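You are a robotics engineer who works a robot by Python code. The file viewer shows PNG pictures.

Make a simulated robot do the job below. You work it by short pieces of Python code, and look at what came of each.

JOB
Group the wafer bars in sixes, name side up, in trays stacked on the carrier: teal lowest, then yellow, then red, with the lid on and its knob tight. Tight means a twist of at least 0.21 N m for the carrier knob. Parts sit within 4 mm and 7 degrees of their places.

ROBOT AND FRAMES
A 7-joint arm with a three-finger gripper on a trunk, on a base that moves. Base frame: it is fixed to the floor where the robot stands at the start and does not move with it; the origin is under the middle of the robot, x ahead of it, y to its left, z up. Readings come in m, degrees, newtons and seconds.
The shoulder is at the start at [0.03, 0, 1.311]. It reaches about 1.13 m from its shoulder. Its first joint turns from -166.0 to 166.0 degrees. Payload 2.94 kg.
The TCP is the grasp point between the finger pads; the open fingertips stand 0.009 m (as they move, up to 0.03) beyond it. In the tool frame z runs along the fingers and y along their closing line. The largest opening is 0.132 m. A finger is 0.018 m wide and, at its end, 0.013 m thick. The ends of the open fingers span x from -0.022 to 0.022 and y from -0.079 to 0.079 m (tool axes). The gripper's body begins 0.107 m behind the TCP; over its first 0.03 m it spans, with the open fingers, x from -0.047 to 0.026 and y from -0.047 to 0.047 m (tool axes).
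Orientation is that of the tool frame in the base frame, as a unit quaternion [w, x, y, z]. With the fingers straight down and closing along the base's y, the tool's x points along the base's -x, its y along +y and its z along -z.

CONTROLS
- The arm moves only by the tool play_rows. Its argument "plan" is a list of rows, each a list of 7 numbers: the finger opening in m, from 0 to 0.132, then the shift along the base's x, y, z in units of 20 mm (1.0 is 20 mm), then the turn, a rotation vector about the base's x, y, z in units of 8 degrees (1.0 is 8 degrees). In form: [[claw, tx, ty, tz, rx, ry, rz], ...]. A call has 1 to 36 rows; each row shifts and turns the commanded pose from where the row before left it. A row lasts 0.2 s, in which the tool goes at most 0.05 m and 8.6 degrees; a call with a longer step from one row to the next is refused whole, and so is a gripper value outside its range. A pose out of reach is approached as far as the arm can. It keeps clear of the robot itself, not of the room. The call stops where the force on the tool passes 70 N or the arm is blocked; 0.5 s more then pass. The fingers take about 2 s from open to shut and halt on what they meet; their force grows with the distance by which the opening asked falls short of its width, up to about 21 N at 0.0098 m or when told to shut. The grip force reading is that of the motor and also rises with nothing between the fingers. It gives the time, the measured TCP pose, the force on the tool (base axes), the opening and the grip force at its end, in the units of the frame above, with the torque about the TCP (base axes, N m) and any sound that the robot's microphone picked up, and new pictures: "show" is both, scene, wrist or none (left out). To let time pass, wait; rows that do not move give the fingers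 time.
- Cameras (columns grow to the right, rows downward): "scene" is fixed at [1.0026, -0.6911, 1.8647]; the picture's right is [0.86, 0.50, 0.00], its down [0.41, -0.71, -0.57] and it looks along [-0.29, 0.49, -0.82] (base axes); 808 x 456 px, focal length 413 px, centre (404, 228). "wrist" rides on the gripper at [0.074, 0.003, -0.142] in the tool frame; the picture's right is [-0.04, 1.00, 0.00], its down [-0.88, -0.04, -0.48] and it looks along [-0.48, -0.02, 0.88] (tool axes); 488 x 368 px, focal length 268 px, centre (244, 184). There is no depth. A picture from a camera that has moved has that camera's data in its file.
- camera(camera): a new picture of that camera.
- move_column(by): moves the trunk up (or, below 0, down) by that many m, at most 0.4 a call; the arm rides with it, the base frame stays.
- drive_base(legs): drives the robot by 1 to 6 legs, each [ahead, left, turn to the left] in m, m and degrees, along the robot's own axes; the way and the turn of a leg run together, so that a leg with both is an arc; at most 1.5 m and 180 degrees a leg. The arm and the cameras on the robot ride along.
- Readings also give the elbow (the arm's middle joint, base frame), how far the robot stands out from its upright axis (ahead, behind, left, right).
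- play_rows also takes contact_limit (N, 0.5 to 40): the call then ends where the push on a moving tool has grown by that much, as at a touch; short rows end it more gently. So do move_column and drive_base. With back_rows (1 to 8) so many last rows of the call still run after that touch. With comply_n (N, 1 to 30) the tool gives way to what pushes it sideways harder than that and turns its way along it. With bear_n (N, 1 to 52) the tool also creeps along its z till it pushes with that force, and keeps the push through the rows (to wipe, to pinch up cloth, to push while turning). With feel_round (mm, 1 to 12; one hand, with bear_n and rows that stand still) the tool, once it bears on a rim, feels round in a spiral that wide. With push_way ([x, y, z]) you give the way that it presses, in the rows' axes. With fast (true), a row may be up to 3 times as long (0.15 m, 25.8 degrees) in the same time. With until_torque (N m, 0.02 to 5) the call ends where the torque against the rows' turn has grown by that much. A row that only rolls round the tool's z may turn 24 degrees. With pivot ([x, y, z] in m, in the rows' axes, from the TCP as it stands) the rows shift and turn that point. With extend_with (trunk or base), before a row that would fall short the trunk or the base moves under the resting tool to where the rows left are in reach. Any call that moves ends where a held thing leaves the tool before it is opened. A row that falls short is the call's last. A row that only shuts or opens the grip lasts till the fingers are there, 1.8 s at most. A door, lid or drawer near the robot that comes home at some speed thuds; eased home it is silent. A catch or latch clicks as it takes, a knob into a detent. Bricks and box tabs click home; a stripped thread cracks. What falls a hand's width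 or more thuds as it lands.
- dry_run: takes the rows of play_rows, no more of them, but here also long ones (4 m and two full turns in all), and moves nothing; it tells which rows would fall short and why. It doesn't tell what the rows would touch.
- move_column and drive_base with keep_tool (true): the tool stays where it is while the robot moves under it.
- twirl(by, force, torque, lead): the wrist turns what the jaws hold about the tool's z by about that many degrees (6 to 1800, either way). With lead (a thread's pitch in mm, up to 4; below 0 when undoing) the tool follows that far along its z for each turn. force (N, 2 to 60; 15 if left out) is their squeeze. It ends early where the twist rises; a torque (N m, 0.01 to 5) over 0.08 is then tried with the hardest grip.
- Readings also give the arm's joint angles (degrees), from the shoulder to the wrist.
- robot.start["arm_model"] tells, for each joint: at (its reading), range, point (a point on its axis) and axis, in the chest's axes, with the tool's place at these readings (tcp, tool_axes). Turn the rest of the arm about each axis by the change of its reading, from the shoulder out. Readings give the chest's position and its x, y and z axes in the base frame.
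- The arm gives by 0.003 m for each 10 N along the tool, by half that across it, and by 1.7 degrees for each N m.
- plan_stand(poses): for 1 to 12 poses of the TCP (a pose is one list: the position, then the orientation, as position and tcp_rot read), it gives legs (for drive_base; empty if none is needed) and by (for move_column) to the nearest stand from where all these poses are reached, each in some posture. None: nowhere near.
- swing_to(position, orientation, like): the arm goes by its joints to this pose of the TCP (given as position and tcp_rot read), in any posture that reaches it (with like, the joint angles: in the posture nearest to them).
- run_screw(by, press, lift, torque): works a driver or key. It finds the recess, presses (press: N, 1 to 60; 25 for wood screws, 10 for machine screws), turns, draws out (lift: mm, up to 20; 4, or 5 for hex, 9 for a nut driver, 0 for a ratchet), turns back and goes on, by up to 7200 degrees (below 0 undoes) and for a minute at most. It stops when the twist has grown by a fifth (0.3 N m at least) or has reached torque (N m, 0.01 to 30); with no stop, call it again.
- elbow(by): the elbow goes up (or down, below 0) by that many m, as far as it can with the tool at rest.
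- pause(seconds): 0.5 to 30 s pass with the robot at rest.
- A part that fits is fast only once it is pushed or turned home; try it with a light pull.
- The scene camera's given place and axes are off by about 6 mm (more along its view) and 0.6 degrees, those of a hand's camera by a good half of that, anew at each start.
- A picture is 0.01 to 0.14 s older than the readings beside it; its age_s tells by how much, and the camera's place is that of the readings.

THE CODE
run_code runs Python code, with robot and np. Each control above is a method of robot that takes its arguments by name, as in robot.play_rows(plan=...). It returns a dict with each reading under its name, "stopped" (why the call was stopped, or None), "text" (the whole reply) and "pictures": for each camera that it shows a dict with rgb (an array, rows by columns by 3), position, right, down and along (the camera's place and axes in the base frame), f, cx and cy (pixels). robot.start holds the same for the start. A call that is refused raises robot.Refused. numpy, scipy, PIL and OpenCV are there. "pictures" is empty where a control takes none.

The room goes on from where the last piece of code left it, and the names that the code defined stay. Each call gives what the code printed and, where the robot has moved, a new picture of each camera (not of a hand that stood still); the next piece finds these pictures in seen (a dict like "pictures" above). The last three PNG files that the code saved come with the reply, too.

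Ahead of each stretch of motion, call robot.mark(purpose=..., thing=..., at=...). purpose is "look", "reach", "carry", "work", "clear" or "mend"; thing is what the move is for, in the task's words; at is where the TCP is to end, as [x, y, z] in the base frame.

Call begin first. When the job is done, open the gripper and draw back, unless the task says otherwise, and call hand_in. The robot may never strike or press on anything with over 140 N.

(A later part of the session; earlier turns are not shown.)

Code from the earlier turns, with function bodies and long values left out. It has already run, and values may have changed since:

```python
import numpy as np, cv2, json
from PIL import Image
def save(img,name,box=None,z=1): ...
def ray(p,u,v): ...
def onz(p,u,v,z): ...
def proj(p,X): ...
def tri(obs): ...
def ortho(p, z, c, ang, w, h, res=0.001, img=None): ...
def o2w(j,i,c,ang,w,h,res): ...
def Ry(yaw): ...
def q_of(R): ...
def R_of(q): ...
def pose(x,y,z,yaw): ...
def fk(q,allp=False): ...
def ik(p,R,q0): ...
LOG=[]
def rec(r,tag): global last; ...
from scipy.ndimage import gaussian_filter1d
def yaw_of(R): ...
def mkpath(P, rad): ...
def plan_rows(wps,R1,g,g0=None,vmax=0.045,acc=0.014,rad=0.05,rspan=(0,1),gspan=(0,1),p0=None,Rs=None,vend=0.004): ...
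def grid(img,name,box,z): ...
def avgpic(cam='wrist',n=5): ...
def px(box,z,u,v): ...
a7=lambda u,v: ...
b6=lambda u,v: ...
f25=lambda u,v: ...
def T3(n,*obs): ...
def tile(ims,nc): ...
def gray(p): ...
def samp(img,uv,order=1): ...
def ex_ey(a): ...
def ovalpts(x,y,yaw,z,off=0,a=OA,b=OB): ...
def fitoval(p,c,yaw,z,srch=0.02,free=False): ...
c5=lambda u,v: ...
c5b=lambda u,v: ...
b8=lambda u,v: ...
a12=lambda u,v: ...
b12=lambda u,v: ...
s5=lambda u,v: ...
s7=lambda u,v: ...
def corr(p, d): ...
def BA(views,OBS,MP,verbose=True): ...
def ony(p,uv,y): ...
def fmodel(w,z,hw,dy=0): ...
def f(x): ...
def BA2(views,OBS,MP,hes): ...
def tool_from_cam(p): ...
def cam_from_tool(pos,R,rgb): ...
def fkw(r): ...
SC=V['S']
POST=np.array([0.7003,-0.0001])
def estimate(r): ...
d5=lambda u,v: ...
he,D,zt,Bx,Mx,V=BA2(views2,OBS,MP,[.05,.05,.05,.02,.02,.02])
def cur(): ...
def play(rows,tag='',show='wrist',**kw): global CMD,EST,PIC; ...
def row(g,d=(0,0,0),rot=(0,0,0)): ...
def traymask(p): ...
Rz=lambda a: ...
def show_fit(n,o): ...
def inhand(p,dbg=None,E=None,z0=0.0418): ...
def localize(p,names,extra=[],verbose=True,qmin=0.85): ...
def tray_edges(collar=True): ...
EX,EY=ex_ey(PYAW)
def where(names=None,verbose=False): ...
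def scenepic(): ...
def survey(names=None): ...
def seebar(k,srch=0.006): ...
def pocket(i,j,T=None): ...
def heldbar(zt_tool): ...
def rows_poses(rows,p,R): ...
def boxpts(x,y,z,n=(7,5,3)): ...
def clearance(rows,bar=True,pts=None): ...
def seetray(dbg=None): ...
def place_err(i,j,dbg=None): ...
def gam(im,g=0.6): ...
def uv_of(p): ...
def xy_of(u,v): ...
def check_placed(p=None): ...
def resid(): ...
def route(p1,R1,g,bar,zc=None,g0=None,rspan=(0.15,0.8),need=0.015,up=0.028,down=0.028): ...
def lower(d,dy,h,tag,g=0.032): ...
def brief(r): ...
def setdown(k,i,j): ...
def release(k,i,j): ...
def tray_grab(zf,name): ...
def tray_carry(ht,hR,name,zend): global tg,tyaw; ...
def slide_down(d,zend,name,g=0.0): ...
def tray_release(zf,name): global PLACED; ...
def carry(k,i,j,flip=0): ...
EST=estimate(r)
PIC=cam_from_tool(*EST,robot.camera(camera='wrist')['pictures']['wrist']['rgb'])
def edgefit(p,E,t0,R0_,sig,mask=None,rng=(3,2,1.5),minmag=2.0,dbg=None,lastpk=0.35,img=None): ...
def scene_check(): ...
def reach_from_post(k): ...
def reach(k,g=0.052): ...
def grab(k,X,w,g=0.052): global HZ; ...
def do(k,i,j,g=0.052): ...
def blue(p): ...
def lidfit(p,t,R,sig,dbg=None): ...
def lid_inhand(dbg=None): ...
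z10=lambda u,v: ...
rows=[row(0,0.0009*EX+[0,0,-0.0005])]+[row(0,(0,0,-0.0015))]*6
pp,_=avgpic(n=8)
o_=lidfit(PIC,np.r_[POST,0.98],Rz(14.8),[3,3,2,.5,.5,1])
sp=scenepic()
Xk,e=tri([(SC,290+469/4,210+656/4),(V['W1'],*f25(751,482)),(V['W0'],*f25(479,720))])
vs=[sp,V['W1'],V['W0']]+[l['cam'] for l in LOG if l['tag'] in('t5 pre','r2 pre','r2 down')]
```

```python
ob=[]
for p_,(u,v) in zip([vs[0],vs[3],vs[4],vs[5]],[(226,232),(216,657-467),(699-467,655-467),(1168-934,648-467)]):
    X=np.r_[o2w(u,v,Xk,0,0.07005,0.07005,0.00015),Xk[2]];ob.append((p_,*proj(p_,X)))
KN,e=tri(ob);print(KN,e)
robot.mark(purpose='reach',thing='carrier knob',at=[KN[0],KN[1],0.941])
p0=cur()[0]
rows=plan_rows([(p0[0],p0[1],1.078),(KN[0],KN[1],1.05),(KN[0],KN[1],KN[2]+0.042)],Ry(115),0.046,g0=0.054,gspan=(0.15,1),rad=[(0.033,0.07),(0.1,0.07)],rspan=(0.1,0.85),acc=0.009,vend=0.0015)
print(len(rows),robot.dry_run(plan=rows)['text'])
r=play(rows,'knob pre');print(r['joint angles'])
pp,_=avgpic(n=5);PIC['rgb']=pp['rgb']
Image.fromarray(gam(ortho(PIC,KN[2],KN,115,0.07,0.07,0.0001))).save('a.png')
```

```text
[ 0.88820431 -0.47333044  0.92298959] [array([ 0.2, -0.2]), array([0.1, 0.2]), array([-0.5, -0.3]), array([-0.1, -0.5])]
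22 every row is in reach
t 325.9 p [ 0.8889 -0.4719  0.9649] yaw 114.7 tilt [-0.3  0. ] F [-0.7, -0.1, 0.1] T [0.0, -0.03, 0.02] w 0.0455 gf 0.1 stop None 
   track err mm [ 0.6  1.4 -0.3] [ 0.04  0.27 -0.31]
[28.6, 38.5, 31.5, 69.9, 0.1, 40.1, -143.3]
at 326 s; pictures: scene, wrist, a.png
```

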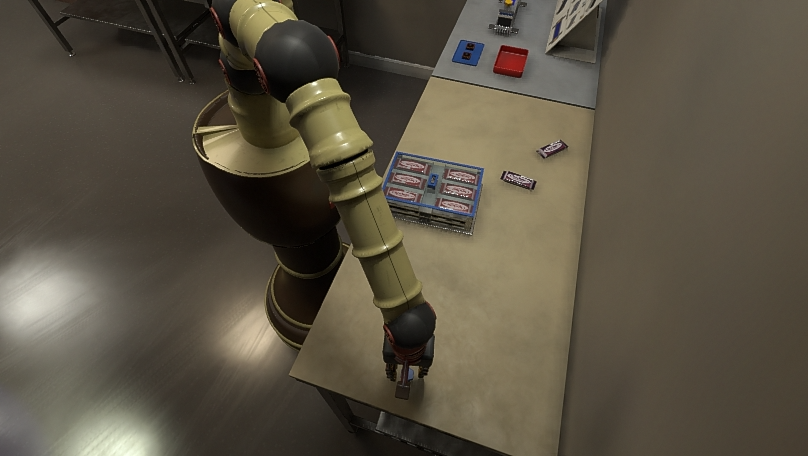

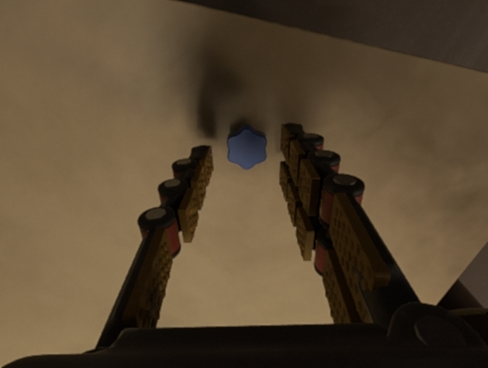

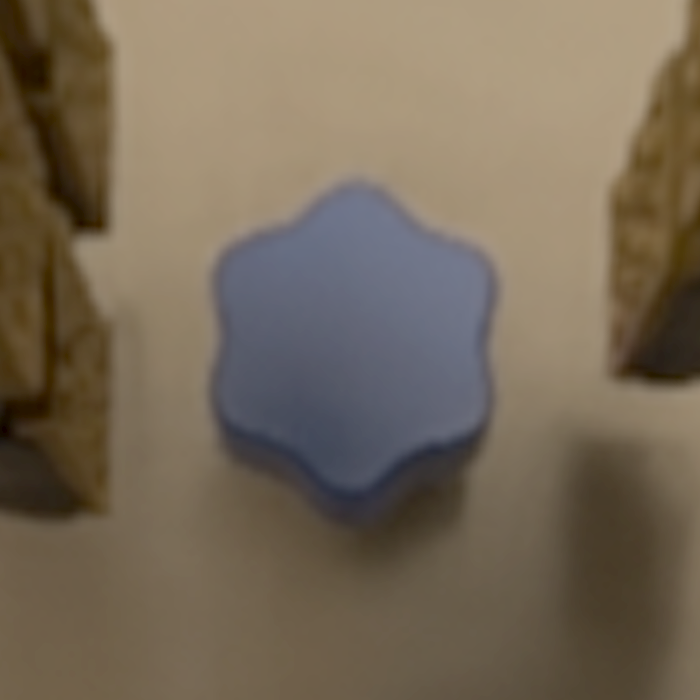

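```python
KC=np.r_[o2w(353.5,337,KN,115,0.07,0.07,0.0001),KN[2]]
im=PIC['rgb'][...,2].astype(float)-PIC['rgb'][...,0]
ths=np.arange(-96,97,3);rs=np.arange(0.009,0.020,0.00005);RR=[]
for t in ths:
    e_,_=ex_ey(113.8+t);pr=samp(im,proj(PIC,KC+rs[:,None]*e_));RR.append(rs[np.argmin(gaussian_filter1d(pr,10,order=1,mode='nearest'))])
RR=np.array(RR);t=np.radians(ths)
Am=np.stack([t*0+1,np.cos(6*t),np.cos(12*t),np.sin(6*t),np.cos(t),np.sin(t)],1);co=np.linalg.lstsq(Am,RR,rcond=None)[0];print(co*1e3,np.std(RR-Am@co))
def knobfit(p,c,yaw):
    im=p['rgb'][...,2].astype(float)-p['rgb'][...,0];c=np.array(c,float)
    for it in range(3):
        ths=np.arange(-78,79,3);t=np.radians(ths);m=co[0]+co[1]*np.cos(6*t)+co[2]*np.cos(12*t);o=np.arange(-0.004,0.004,0.00005);E_=[]
        for th,r0 in zip(ths,m):
            e_,_=ex_ey(yaw+th);pr=samp(im,proj(p,c+(r0+o)[:,None]*e_));E_.append(o[np.argmin(gaussian_filter1d(pr,10,order=1,mode='nearest'))])
        A_=np.stack([np.cos(t),np.sin(t),6*co[1]*np.sin(6*t)],1);x=np.linalg.lstsq(A_,np.array(E_),rcond=None)[0]
        e1,e2=ex_ey(yaw);c=c+x[0]*e1+x[1]*e2;yaw+=np.degrees(x[2])
    tp,tR=tool_from_cam(p)
    print('  knob',c.round(4),round(yaw,1),'rms',round(np.std(E_-A_@x)*1e3,2),'in tool',(tR.inv().apply(c-tp)*1e3).round(1),'dyaw',round((yaw-yaw_of(tR)+30)%60-30,1))
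    return c,yaw
KC,ky=knobfit(PIC,KC,113.8)
d=KC+[0,0,0.018]-EST[0]+resid();dz=d[2];d[2]=0;dy=ky-yaw_of(EST[1]);g=0.046
r=play([row(g,d*.6+[0,0,dz/5],(0,0,dy)),row(g,d*.4+[0,0,dz/5])]+[row(g,(0,0,dz/5))]*3,'knob down',contact_limit=3)
KC,ky=knobfit(PIC,KC,ky)
d=KC-EST[0];d[2]=0;assert np.linalg.norm(d)<0.003
r=play(([row(g,d*0.8)] if np.linalg.norm(d)>0.0007 else [])+[row(0.0),row(0.0)],'knob grip')
KC,ky=knobfit(PIC,KC,ky);KZ=EST[0][2]-KC[2]
save(gam(PIC['rgb']),'b.png',(190,115,310,195),10)
```

```text
[14.58582285  1.12093033  0.00017499 -0.05800042 -0.29603595  0.0133865 ] 7.408959247414875e-05
  knob [ 0.8881 -0.4723  0.923 ] 113.4 rms 0.05 in tool [ 0.1  0.7 41.7] dyaw -1.3
t 327.3 p [ 0.8876 -0.4738  0.94  ] yaw 113.7 tilt [-0.3  0.3] F [-0.1, 0.9, -1.1] T [-0.04, -0.02, 0.0] w 0.0455 gf 0.1 stop None 
   track err mm [-0.3 -0.8 -1. ] [0.28 0.26 0.1 ]
  knob [ 0.8882 -0.4734  0.923 ] 113.8 rms 0.13 in tool [ 0.3 -0.5 17.1] dyaw 0.1
t 328.4 p [ 0.8872 -0.4735  0.9402] yaw 113.7 tilt [-0.3  0. ] F [-0.1, -0.5, -0.4] T [0.01, -0.02, -0.01] w 0.0288 gf 21.4 stop None {'mean force': [-0.2, 0.18, -0.01]}
   track err mm [-0.5 -0.4 -0.2] [-0.13  0.16  0.09]
  knob [ 0.8871 -0.4745  0.923 ] 116.1 rms 0.87 in tool [ 1.1  0.7 17.6] dyaw 2.4
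at 328 s; pictures: scene, wrist, b.png
```

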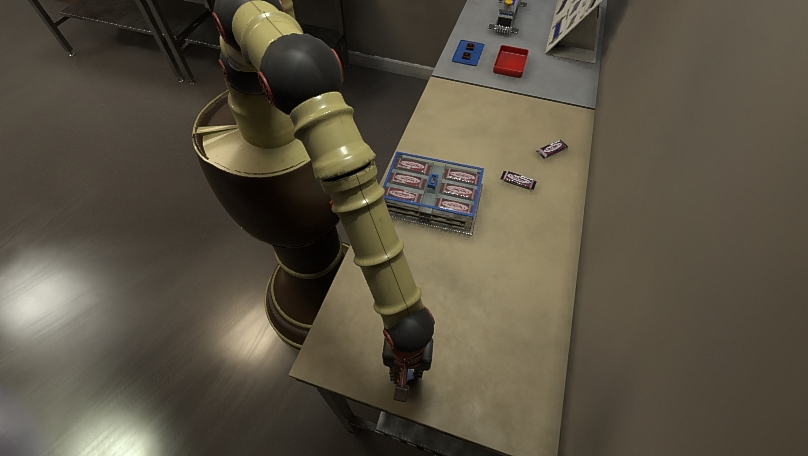

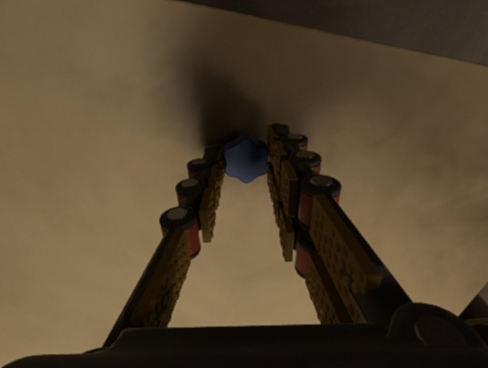

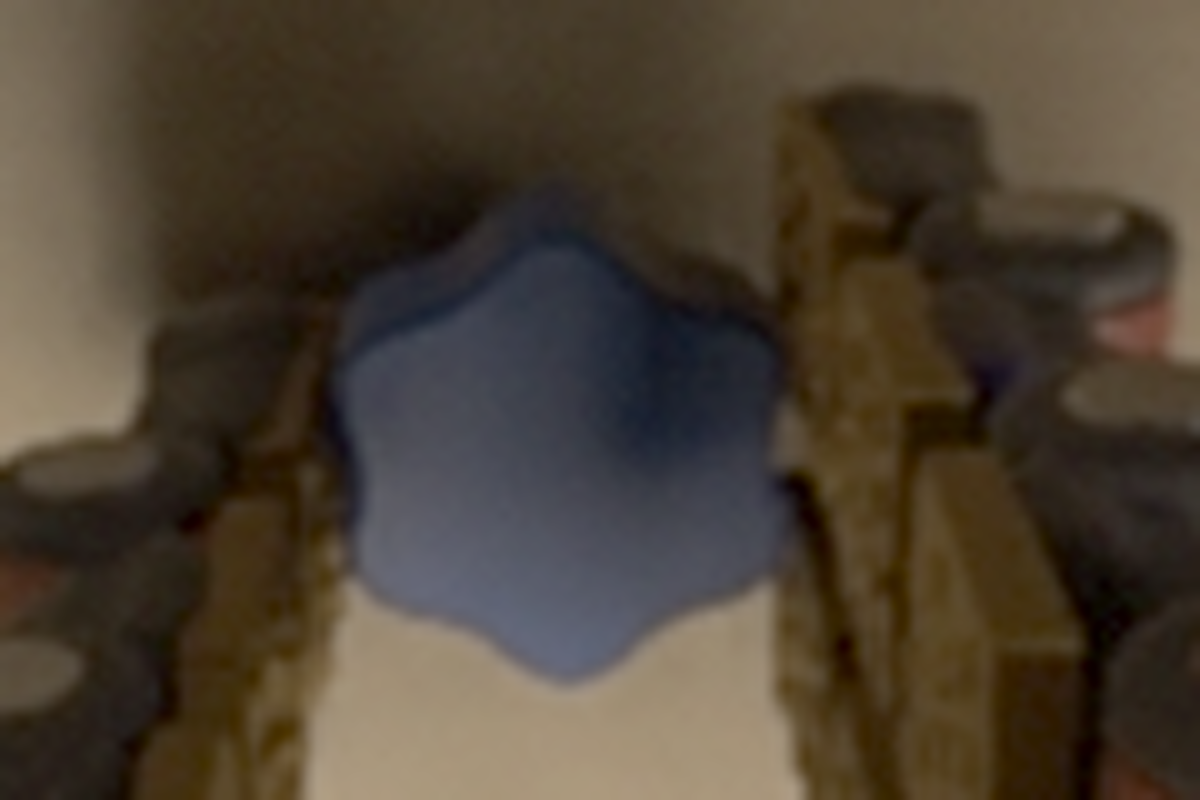

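```python
tg=np.array([0.6998,-0.0002,0])
robot.mark(purpose='carry',thing='carrier knob onto the stud',at=[tg[0],tg[1],1.042])
p0=cur()[0]
rows=plan_rows([(p0[0],p0[1],1.06),(tg[0],tg[1],1.085),(tg[0],tg[1],1.053)],Ry(180),0.0,rad=[(0.09,0.13),(0.08,0.025)],rspan=(0.15,0.9),acc=0.008,vend=0.0015)
print(len(rows),robot.dry_run(plan=rows)['text'])
r=play(rows,'knob over');print(r['joint angles'])
def stud_err(dbg=None):
    y=yaw_of(EST[1]);ly=14.85+180*round((y-14.85)/180)
    o_=lidfit(PIC,np.r_[tg[:2],0.9815],Rz(ly),[2,2,.7,.15,.15,.5],dbg)
    tip=EST[0]+EST[1].apply([0,0,0.038]);d=o_[0]-tip
    print('  lid centre - tool axis: u %.1f v %.1f ; tcp over lid %.1f'%(d@EX*1e3,d@EY*1e3,(EST[0][2]-o_[0][2])*1e3));return np.r_[d[:2],0]
d=stud_err('a.png');T=seetray()
pp,_=avgpic(n=5);PIC['rgb']=pp['rgb']
Image.fromarray(np.hstack([gam(ortho(PIC,z,EST[0],yaw_of(EST[1]),0.07,0.07,0.0001)) for z in (EST[0][2]-0.0173,0.9965)])).save('b.png')
```

```text
20 every row is in reach
t 333.5 p [ 0.7002 -0.0004  1.0532] yaw -179.9 tilt [0. 0.] F [0.3, -0.7, -0.4] T [-0.02, -0.01, -0.03] w 0.0288 gf 20.8 stop None 
   track err mm [ 0.5 -0.2  0. ] [0.   0.03 0.12]
[-21.1, 2.0, 42.0, 108.3, 0.1, 27.6, -159.0]
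lid [ 0.6991 -0.0009  0.9821] [   0.      0.04 -165.16] 20 0.1
  lid centre - tool axis: u -1.3 v -0.2 ; tcp over lid 71.0
  tray [ 0.7004 -0.0005  0.963 ] [ 0.03  0.22 14.4 ] 25 0.33
at 334 s; pictures: scene, wrist, a.png, b.png
```

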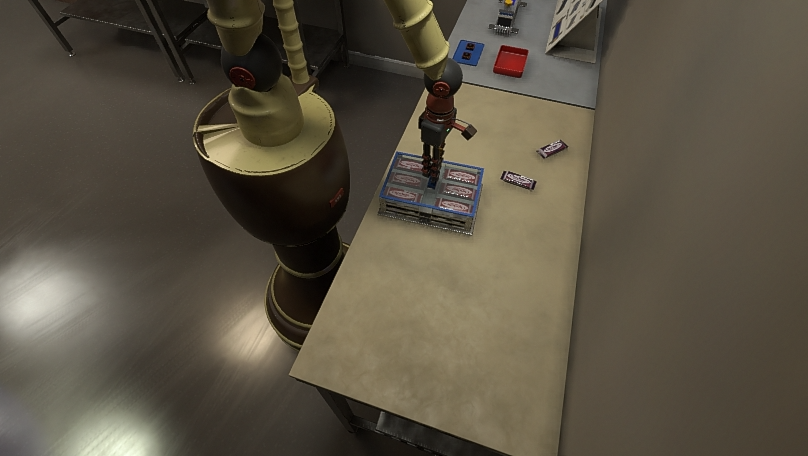

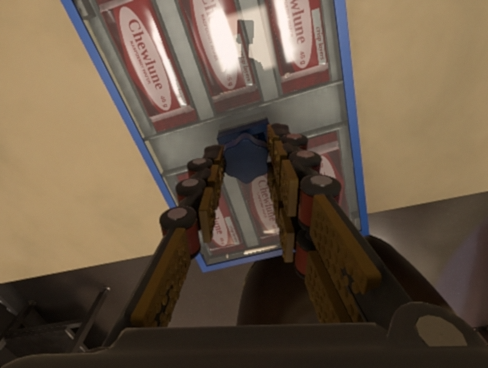

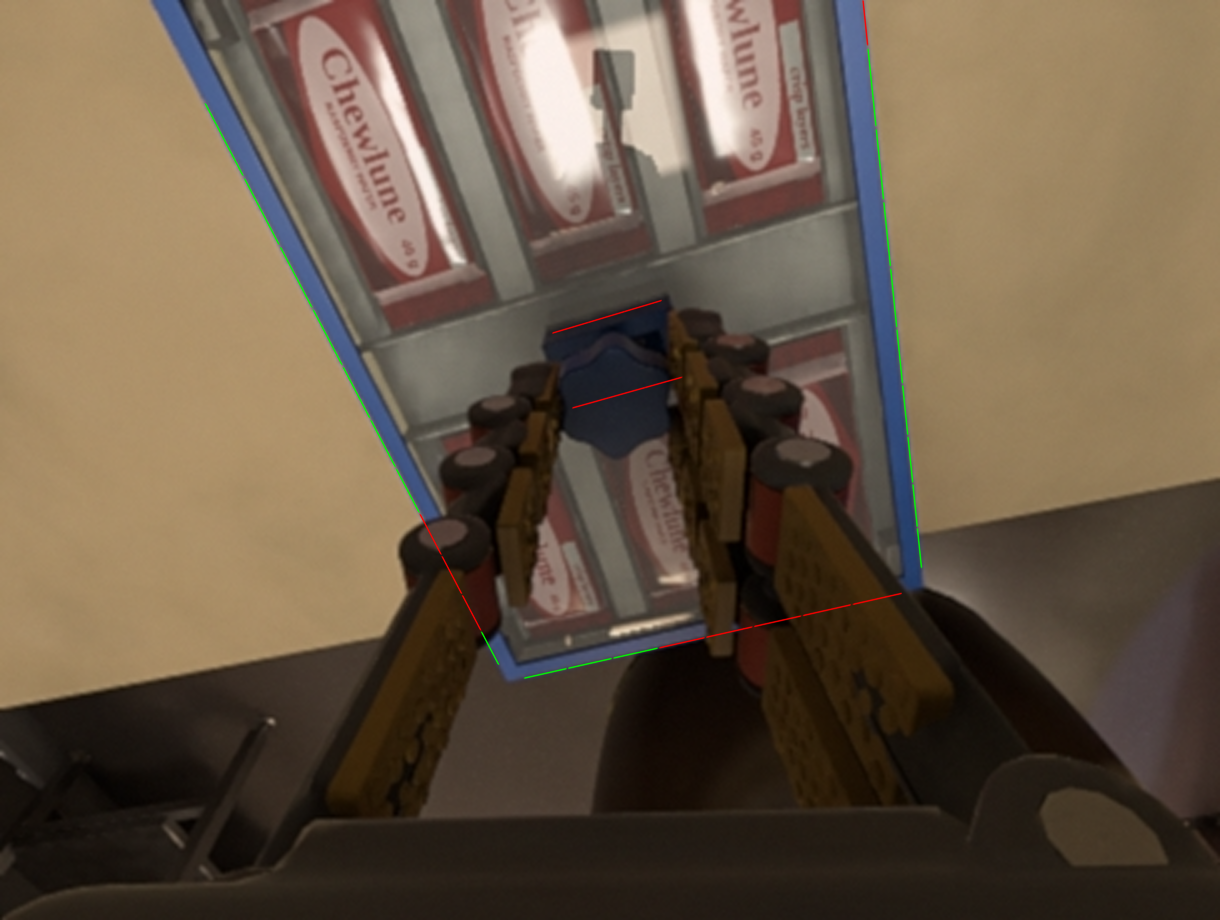

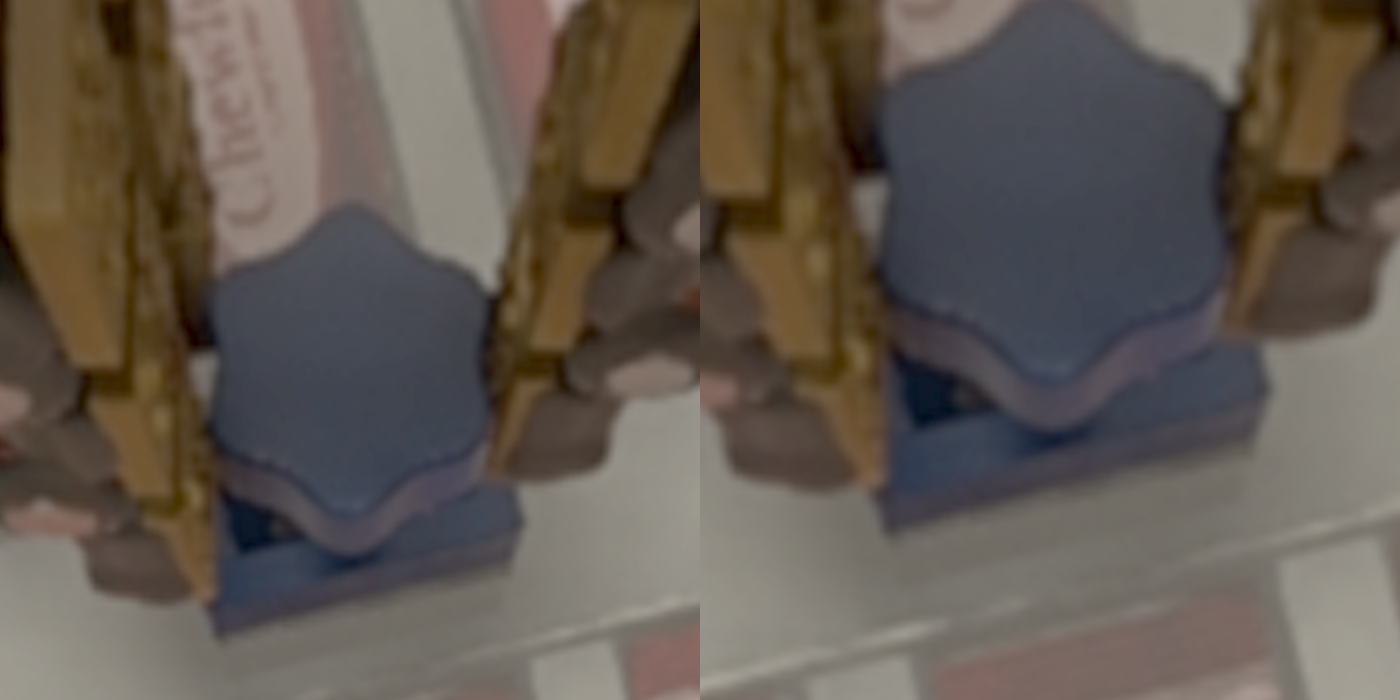

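```python
rows=[row(0,(-0.0007,-0.0001,-0.002)),row(0,(-0.0003,0,-0.003))]+[row(0,(0,0,-0.002))]*7
r=play(rows,'knob set',contact_limit=3);d=stud_err()
save(gam(PIC['rgb']),'b.png',(190,105,310,195),8)
```

```text
t 335.3 p [0.6994 0.0003 1.0417] yaw -179.9 tilt [ 0.  -0.1] F [1.3, -0.1, -0.3] T [-0.04, 0.0, -0.03] w 0.0288 gf 20.6 stop stopped in row 7: the force on the tool changed by as much as was aske 
lid [ 0.6994 -0.0002  0.9812] [   0.01    0.   -165.14] 20 0.1
  lid centre - tool axis: u 0.1 v -0.5 ; tcp over lid 60.7
at 335 s; pictures: scene, wrist, b.png
```

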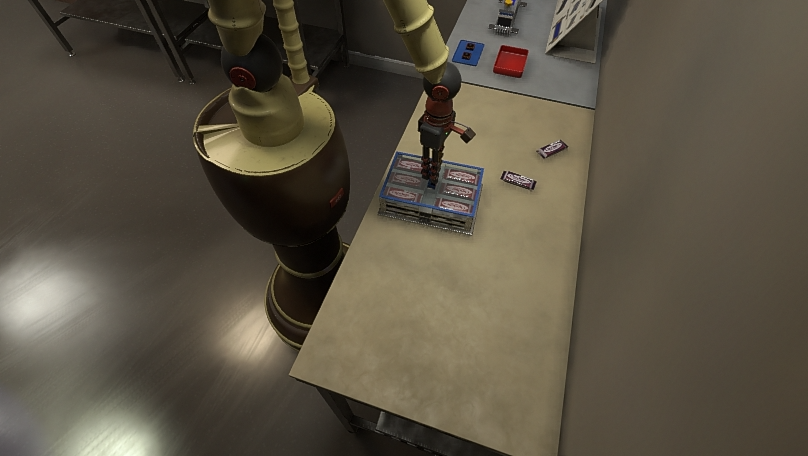

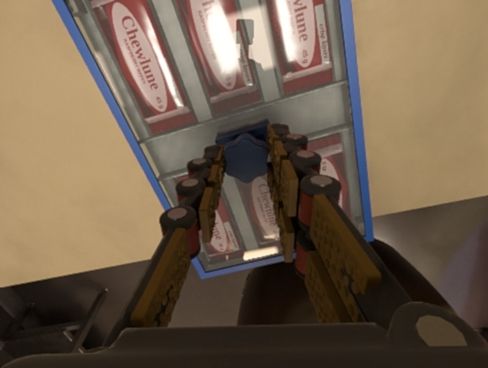

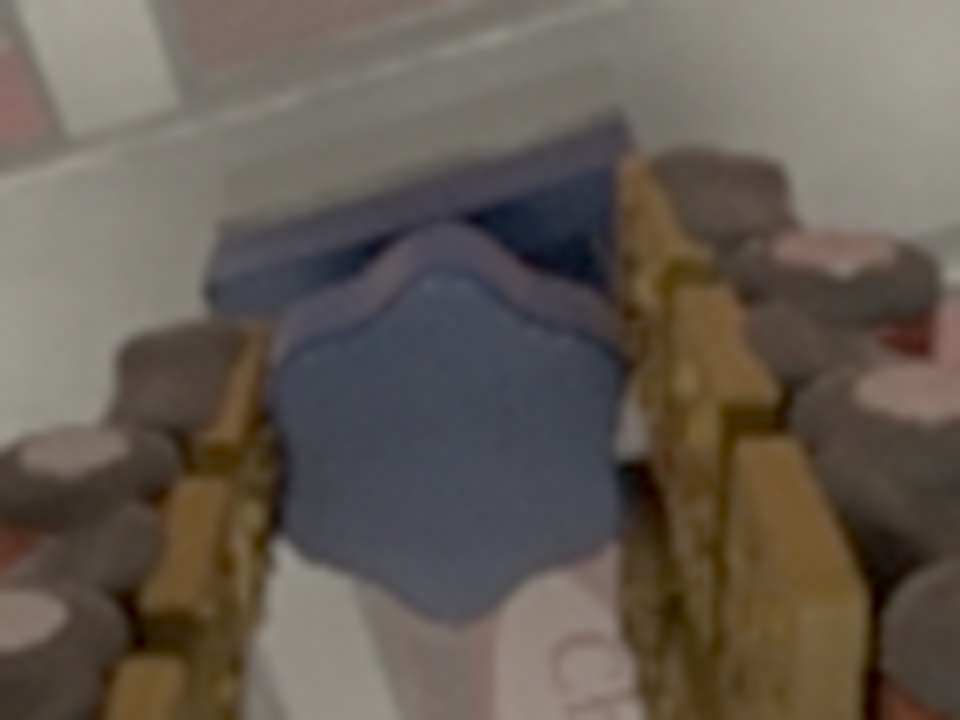

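```python
robot.mark(purpose='work',thing='carrier knob',at=[0.6997,0.0,1.034])
def turn(deg,step=20,**kw):
    n=int(np.ceil(abs(deg)/step));return play([row(0,(0,0,0),(0,0,-deg/n))]*n,'turn',**kw)
r=turn(165,bear_n=4,until_torque=0.2,pivot=[0.0004,0,0]);print(r['text']);d=stud_err()
save(gam(PIC['rgb']),'b.png',(190,105,310,195),8)
```

```text
t 337.6 p [0.6999 0.0006 1.0418] yaw 15.2 tilt [0.1 0.1] F [4.7, 1.6, 2.6] T [0.01, 0.03, 0.03] w 0.0288 gf 20.9 stop None 
time: 337.6
position: [0.6999, 0.0006, 1.0418]
tcp_rot: [0.001, -0.132, 0.991, 0.001]
ft_force: [4.7, 1.6, 2.6]
torque: [0.01, 0.03, 0.03]
grip_width: 0.0288
grip_force: 20.9
joint angles: [-21.1, 2.9, 42.6, 108.3, 0.3, 25.7, 5.8]
elbow: [0.4902, -0.0831, 1.6646]
joints allow a turn about the tool's z of: [160.0, -170.0]
trunk travel left (down, up): [-0.378, 0.162]
robot x, y, heading: [0.2733, -0.1536, 0.0]
stands out: [0.49, 0.3, 0.277, 0.27]
chest position: [0.2787, -0.1528, 1.3126]
chest axes: [[1.0, 0.0003, -0.0043], [-0.0003, 1.0, -0.0022], [0.0043, 0.0022, 1.0]]
lid [ 0.6993 -0.0002  0.9815] [ 0.02  0.06 14.84] 25 0.14
  lid centre - tool axis: u -1.6 v -0.4 ; tcp over lid 60.2
at 338 s; pictures: scene, wrist, b.png
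```

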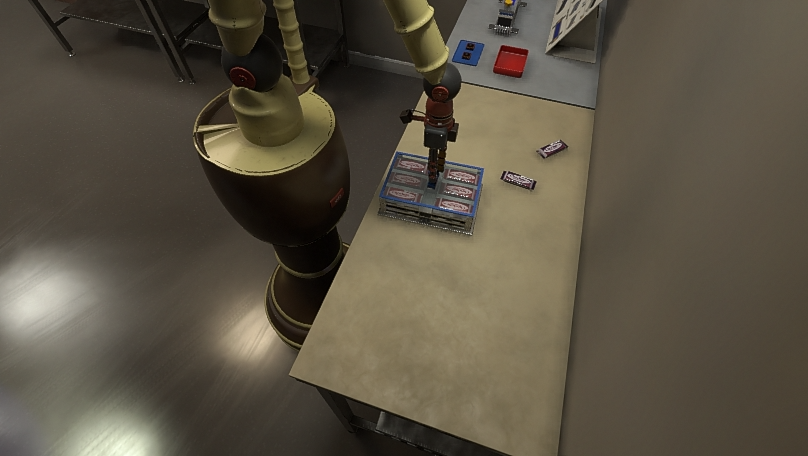

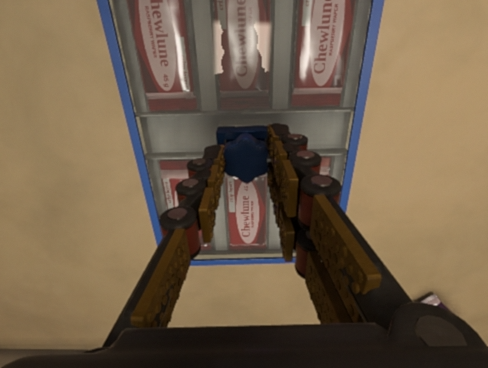

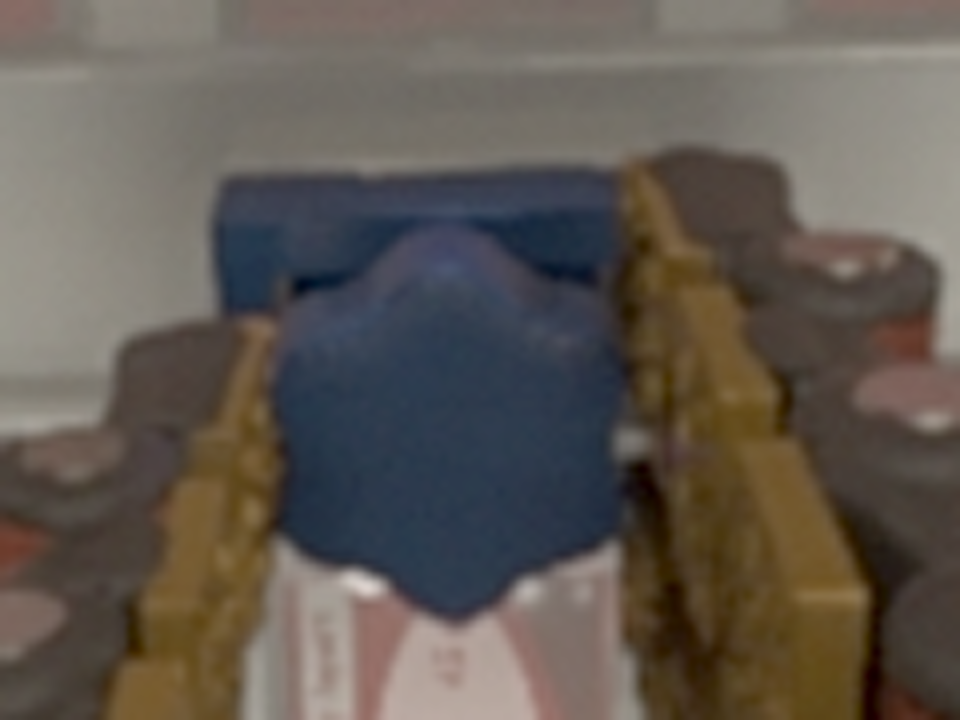

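```python
r=turn(150,bear_n=3,until_torque=0.2,pivot=[-0.0002,0,0]);d=stud_err()
def knob_now():
    z=EST[0][2]-0.0173
    try: return knobfit(PIC,np.r_[EST[0][:2],z],yaw_of(EST[1]))
    except Exception as e: print(e)
if not r['stopped']:
    r=play([row(0.04)],'k open');d=stud_err()
    save(gam(PIC['rgb']),'a.png',(190,105,310,195),8)
    dd=np.array([0.7000,0.0002,0])-EST[0];dd[2]=0;print(dd)
    r=play([row(0.04,dd*0.6,(0,0,6))]+[row(0.04,(0,0,0),(0,0,294/13))]*13,'k back');d=stud_err()
    Image.fromarray(gam(ortho(PIC,EST[0][2]-0.0173,EST[0],yaw_of(EST[1]),0.07,0.07,0.0001))).save('b.png')
```

```text
t 339.7 p [ 0.699  -0.0015  1.0409] yaw -134.9 tilt [-0.1 -0.1] F [0.9, -1.2, 4.3] T [0.07, -0.01, 0.04] w 0.0288 gf 20.8 stop None 
lid [ 0.6988 -0.001   0.981 ] [  -0.02   -0.05 -165.31] 21 0.22
  lid centre - tool axis: u -0.2 v 0.3 ; tcp over lid 59.7
t 341.1 p [ 0.6992 -0.0014  1.0407] yaw -135.0 tilt [-0.2 -0.2] F [0.7, -0.4, -0.8] T [0.0, 0.0, -0.02] w 0.0404 gf 0.0 stop None {'mean force': [0.28, -0.95, -0.22]}
   track err mm [ 0.4 -0.3 -0.2] [-0.03  0.11 -0.03]
lid [ 0.699  -0.0014  0.9809] [  -0.02   -0.04 -165.19] 22 0.18
  lid centre - tool axis: u -0.3 v 0.3 ; tcp over lid 59.5
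[0.00058011 0.00164678 0.        ]
t 344.4 p [ 0.698  -0.0001  1.0396] yaw 165.3 tilt [-0.  -0.2] F [-0.2, -0.9, 0.2] T [0.01, 0.0, -0.03] w 0.0404 gf 0.1 stop None 
   track err mm [-1.5  0.5 -1. ] [-0.11 -0.13  0.2 ]
lid [ 0.6985 -0.0008  0.9806] [   0.06   -0.02 -165.25] 21 0.1
  lid centre - tool axis: u 0.2 v -1.1 ; tcp over lid 59.0
at 344 s; pictures: scene, wrist, a.png, b.png
```

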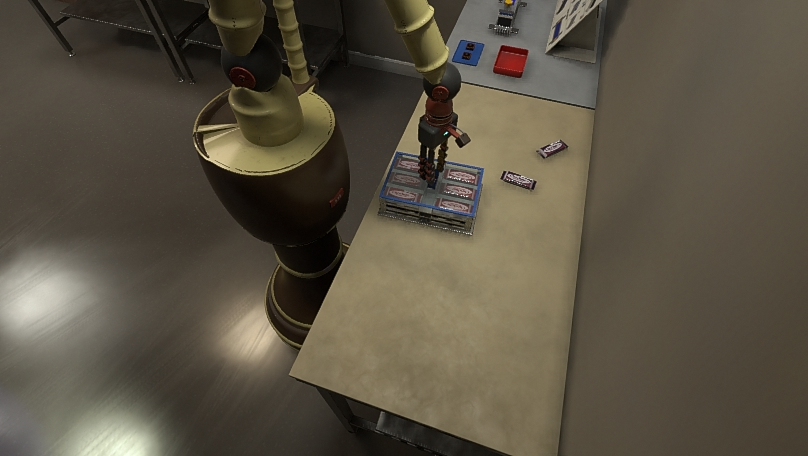

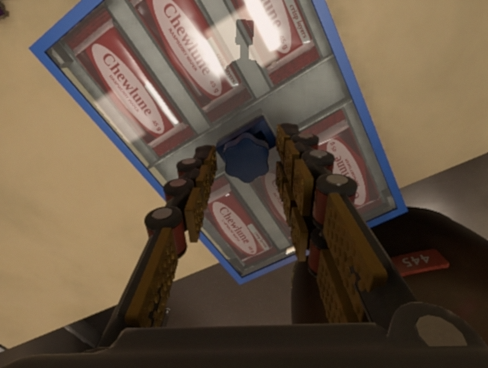

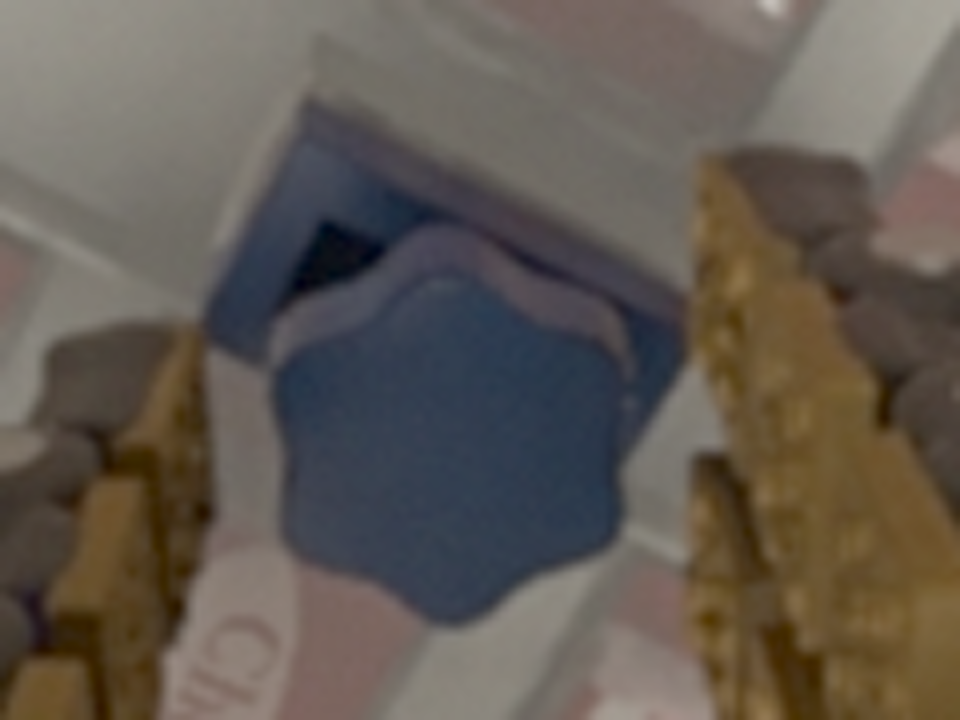

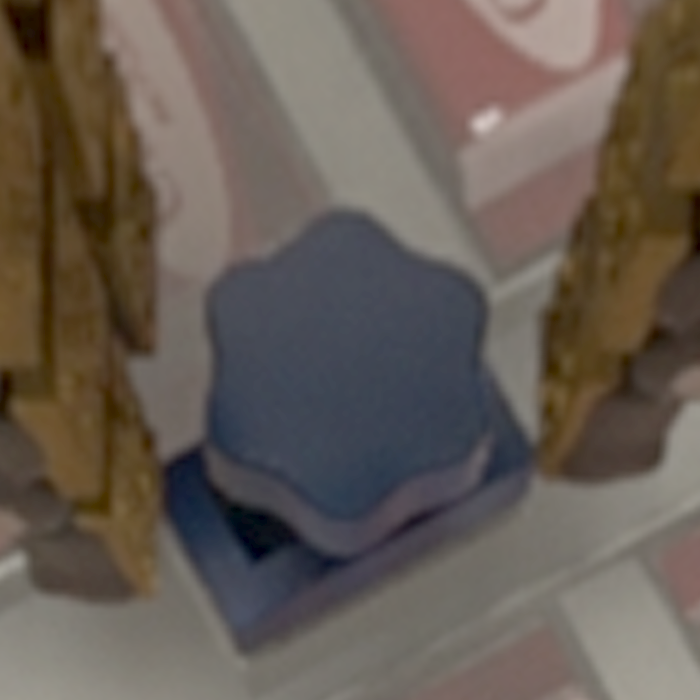

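```python
def regrip():
    c,y=knob_now();dd=c-EST[0];dd[2]=0;dy=(y-yaw_of(EST[1])+30)%60-30
    assert np.linalg.norm(dd)<0.003 and abs(dy)<8
    pre=[row(0.04,dd*0.8,(0,0,dy if abs(dy)>2 else 0))] if (np.linalg.norm(dd)>0.0008 or abs(dy)>2) else []
    r=play(pre+[row(0.0)],'k close');assert 0.026<r['grip_width']<0.031
def back():
    r=play([row(0.04)],'k open',show=None)
    r=play([row(0.04,(0,0,0),(0,0,300/13))]*13,'k back')
for n in range(2):
    regrip()
    r=turn(300,bear_n=3,until_torque=0.15);d=stud_err()
    if r['stopped']: break
    back()
save(gam(PIC['rgb']),'a.png',(190,105,310,195),8)
```

```text
knob [ 0.6997 -0.0006  1.0223] 164.4 rms 0.26 in tool [ 1.8  0.4 17.3] dyaw -0.9
t 345.4 p [ 0.6992 -0.0009  1.0395] yaw 165.2 tilt [-0.1 -0.1] F [1.0, 0.0, -0.4] T [0.0, -0.01, -0.03] w 0.0292 gf 20.7 stop None 
   track err mm [-1.   0.2 -0.7] [-0.1  -0.05  0.05]
t 349.2 p [0.7003 0.0003 1.0379] yaw -135.0 tilt [-0.1 -0. ] F [0.0, -1.7, 2.3] T [0.06, -0.03, 0.02] w 0.0292 gf 20.9 stop None 
lid [ 0.6993 -0.      0.9809] [  -0.03   -0.09 -165.2 ] 21 0.21
  lid centre - tool axis: u -0.9 v 0.0 ; tcp over lid 57.8
t 350.1 p [0.7009 0.0004 1.0389] yaw -135.0 tilt [-0.2 -0.2] F [0.4, -0.2, -0.3] T [-0.03, -0.01, 0.01] w 0.0405 gf 0.0 stop None {'mean force': [-0.2, -1.04, 1.16]}
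   track err mm [0.7 0.1 0.3] [-0.12  0.11 -0.04]
t 353.2 p [ 0.6981 -0.0007  1.0363] yaw 165.3 tilt [ 0.1 -0. ] F [0.5, 0.9, -0.7] T [0.01, -0.05, 0.0] w 0.0405 gf 0.1 stop None 
   track err mm [-2.1 -1.2 -2.1] [-0.11 -0.31  0.22]
  knob [ 0.6994 -0.0002  1.0193] 164.5 rms 0.13 in tool [ 0.8 -0.9 17.3] dyaw -0.8
t 354.3 p [ 0.6996 -0.0005  1.0383] yaw 165.1 tilt [ 0.1 -0.2] F [-2.1, 0.0, 0.0] T [-0.01, 0.02, -0.02] w 0.0291 gf 21.3 stop None 
   track err mm [-0.6 -0.6 -0. ] [-0.2  -0.15 -0.  ]
t 358.1 p [0.701  0.0005 1.0369] yaw -135.0 tilt [-0.   0.1] F [0.9, -0.1, 2.9] T [0.03, -0.04, -0.03] w 0.0291 gf 21.4 stop None 
lid [ 0.6994 -0.0002  0.9817] [  -0.04   -0.04 -165.26] 22 0.19
  lid centre - tool axis: u -1.4 v -0.4 ; tcp over lid 55.5
t 359.4 p [ 0.7    -0.0002  1.0357] yaw -135.0 tilt [-0.1  0.1] F [-0.3, 0.1, -1.0] T [-0.01, 0.0, -0.01] w 0.04 gf 0.0 stop None {'mean force': [0.55, -0.16, 0.67]}
   track err mm [-0.7 -0.7 -1.4] [ 0.01  0.1  -0.03]
t 362.5 p [ 0.7004 -0.0002  1.0359] yaw 165.3 tilt [ 0.1 -0. ] F [-0.5, -0.6, 0.2] T [-0.05, 0.03, -0.02] w 0.04 gf 0.1 stop None 
   track err mm [ 0.4 -0.3 -0.7] [-0.13 -0.06  0.24]
at 362 s; pictures: scene, wrist, a.png
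```

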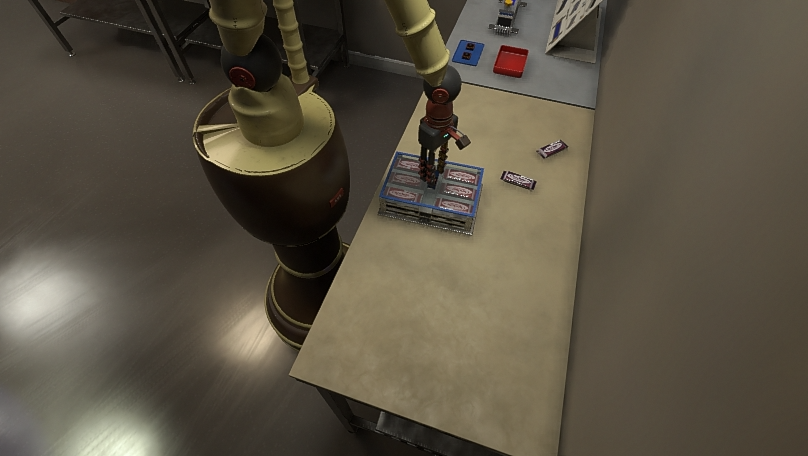

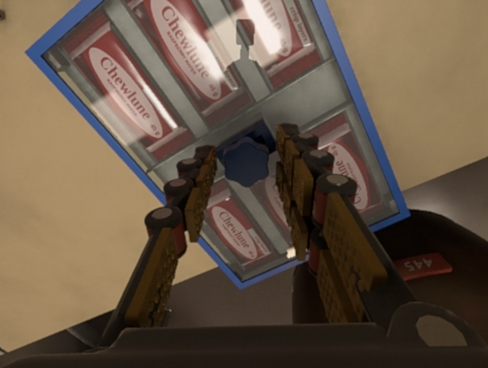

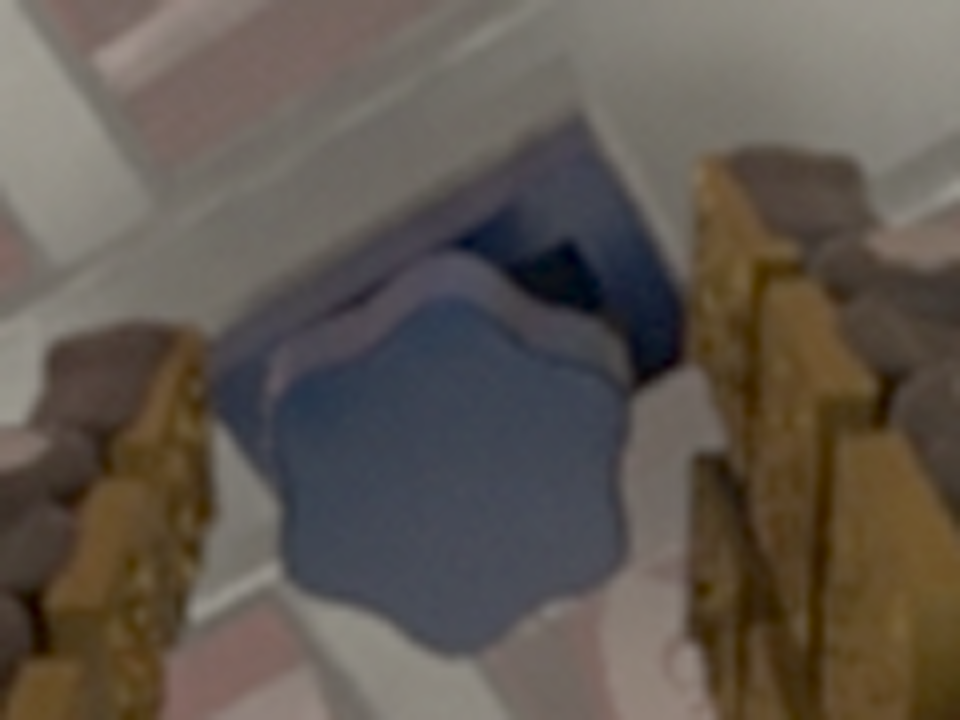

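```python
KTOP=1.0243-0.00125*915/360
def knob_now(): return knobfit(PIC,np.r_[EST[0][:2],KTOP],yaw_of(EST[1]))
def back():
    r=play([row(0.04)],'k open',show=None)
    r=play([row(0.04,(0,0,0.0008/13),(0,0,300/13))]*13,'k back')
for n in range(4):
    regrip()
    r=turn(300,step=15,bear_n=3,until_torque=0.12);d=stud_err()
    if r['stopped']: print(r['text']);break
    KTOP-=0.00125*300/360
    if n==3: break
    back()
save(gam(PIC['rgb']),'a.png',(190,105,310,195),8)
```

```text
knob [ 0.7007 -0.      1.0211] 165.3 rms 0.5 in tool [-0.1  0.  14.9] dyaw 0.0
t 363.4 p [ 0.7002 -0.0017  1.0345] yaw 165.3 tilt [ 0. -0.] F [-0.6, -0.3, 0.9] T [-0.03, -0.01, 0.0] w 0.0291 gf 20.9 stop None {'mean force': [0.05, 0.04, 0.08]}
   track err mm [ 0.2 -1.3 -1.5] [-0.12  0.04  0.16]
t 367.9 p [0.7008 0.0005 1.0349] yaw -135.0 tilt [0.1 0.1] F [-1.6, 2.9, 3.7] T [0.05, 0.0, 0.02] w 0.0291 gf 20.9 stop None 
lid [ 0.6987 -0.0005  0.9817] [  -0.01   -0.08 -165.19] 20 0.19
  lid centre - tool axis: u -1.8 v -0.7 ; tcp over lid 53.1
t 369.5 p [0.7008 0.0004 1.0351] yaw -135.2 tilt [0.1 0.1] F [-0.3, 0.9, -0.7] T [0.0, 0.0, 0.03] w 0.04 gf 0.1 stop None {'mean force': [-0.54, -0.54, -0.35]}
   track err mm [ 0.6 -0.2  0.3] [-0.01  0.03 -0.24]
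t 372.5 p [0.6998 0.0002 1.0345] yaw 165.4 tilt [ 0.1 -0. ] F [0.3, -0.5, -0.1] T [-0.01, -0.05, 0.0] w 0.04 gf 0.2 stop None 
   track err mm [-0.6 -0.1 -1.2] [-0.04  0.05  0.42]
  knob [0.7003 0.0002 1.0201] 163.3 rms 0.25 in tool [ 0.6  0.1 14.4] dyaw -2.1
t 373.5 p [ 0.7002 -0.0008  1.0351] yaw 163.2 tilt [ 0.1 -0. ] F [1.1, -0.6, 0.2] T [0.0, -0.03, -0.01] w 0.0294 gf 21.1 stop None 
   track err mm [-0.5 -0.7 -0.3] [-0.01  0.07  0.19]
t 377.4 p [0.6997 0.0003 1.0342] yaw -71.2 tilt [-0.2 -0. ] F [-1.0, -0.3, -0.2] T [-0.07, -0.04, -0.13] w 0.0294 gf 20.8 stop stopped in row 17: the torque grew by the amount asked; the commanded  
lid [ 0.699  -0.001   0.9813] [-0.    0.09 14.75] 23 0.11
  lid centre - tool axis: u -0.8 v -0.5 ; tcp over lid 52.5
time: 377.4
position: [0.6997, 0.0003, 1.0342]
tcp_rot: [-0.001, 0.582, 0.813, -0.001]
ft_force: [-1.0, -0.3, -0.2]
torque: [-0.07, -0.04, -0.13]
grip_width: 0.0294
grip_force: 20.8
joint angles: [-21.2, 4.9, 41.4, 108.6, 0.1, 25.0, 92.2]
elbow: [0.4989, -0.0786, 1.6621]
joints allow a turn about the tool's z of: [80.0, -260.0]
trunk travel left (down, up): [-0.378, 0.162]
robot x, y, heading: [0.2733, -0.1536, 0.0]
stands out: [0.49, 0.3, 0.276, 0.27]
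chest position: [0.2763, -0.1525, 1.3128]
chest axes: [[1.0, 0.0003, -0.0034], [-0.0003, 1.0, -0.002], [0.0034, 0.002, 1.0]]
stopped in row 17: the torque grew by the amount asked; the commanded pose is now the measured one
at 377 s; pictures: scene, wrist, a.png
```

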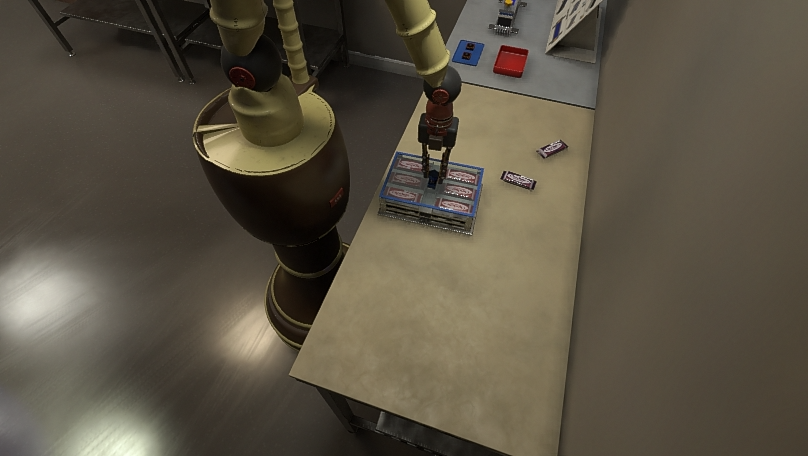

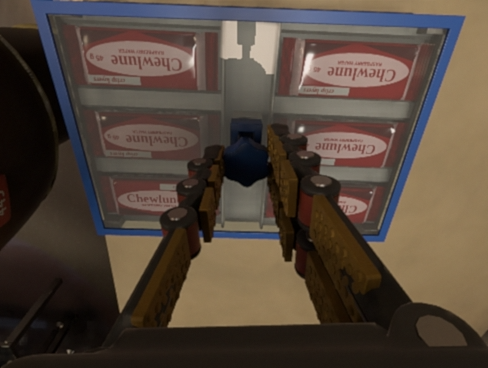

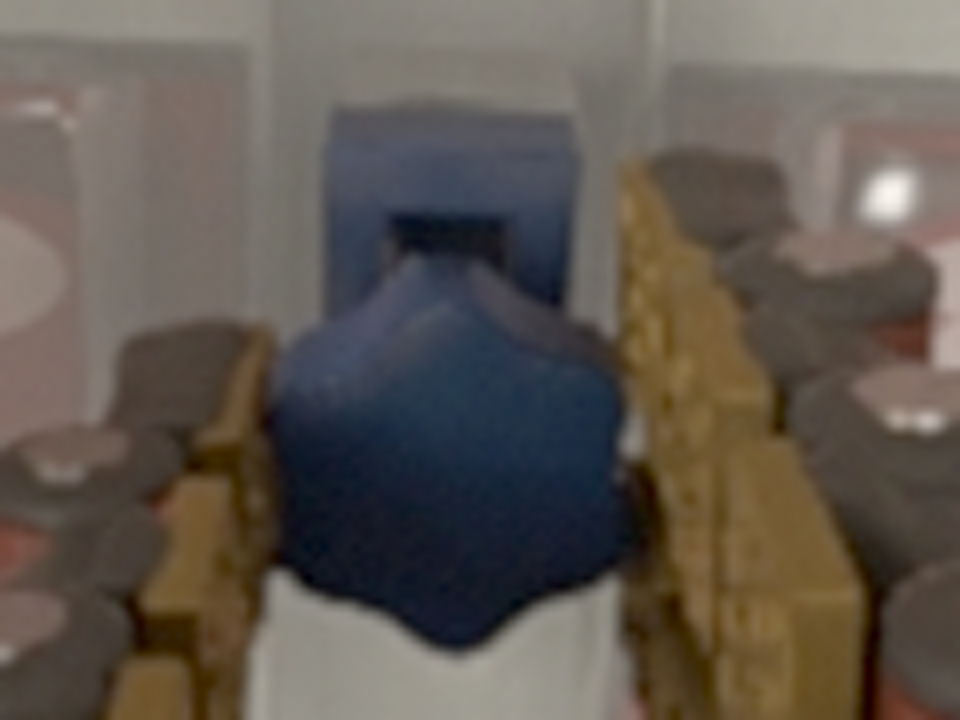

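```python
r=play([row(0,(0,0,0),(0,0,-0.75))]*2,'tighten',until_torque=0.42);print([k for k in r if 'sound' in k or 'heard' in k])
if r['torque'][2]<0.27 and not r['stopped']:
    r=play([row(0,(0,0,0),(0,0,-1.0))]*2,'tighten',until_torque=max(0.05,0.32-r['torque'][2]))
d=stud_err()
save(gam(PIC['rgb']),'a.png',(190,105,310,195),8)
```

```text
t 378.1 p [0.6997 0.0003 1.0342] yaw -71.9 tilt [-0.1 -0.1] F [-3.1, 0.6, 0.1] T [0.02, -0.06, 0.18] w 0.0294 gf 20.8 stop None 
   track err mm [-0.1  0.7  0.5] [ 0.04 -0.05  0.85]
[]
t 378.7 p [0.6997 0.0003 1.0342] yaw -74.0 tilt [-0.1 -0.1] F [-2.0, -0.9, -0.4] T [0.07, -0.05, 0.18] w 0.0294 gf 20.7 stop None 
   track err mm [-0.1  0.4  0.2] [ 0.   -0.02  0.38]
lid [ 0.6988 -0.0004  0.9817] [ 0.01  0.03 14.73] 24 0.06
  lid centre - tool axis: u -0.9 v -0.5 ; tcp over lid 52.5
at 379 s; pictures: scene, wrist, a.png
```

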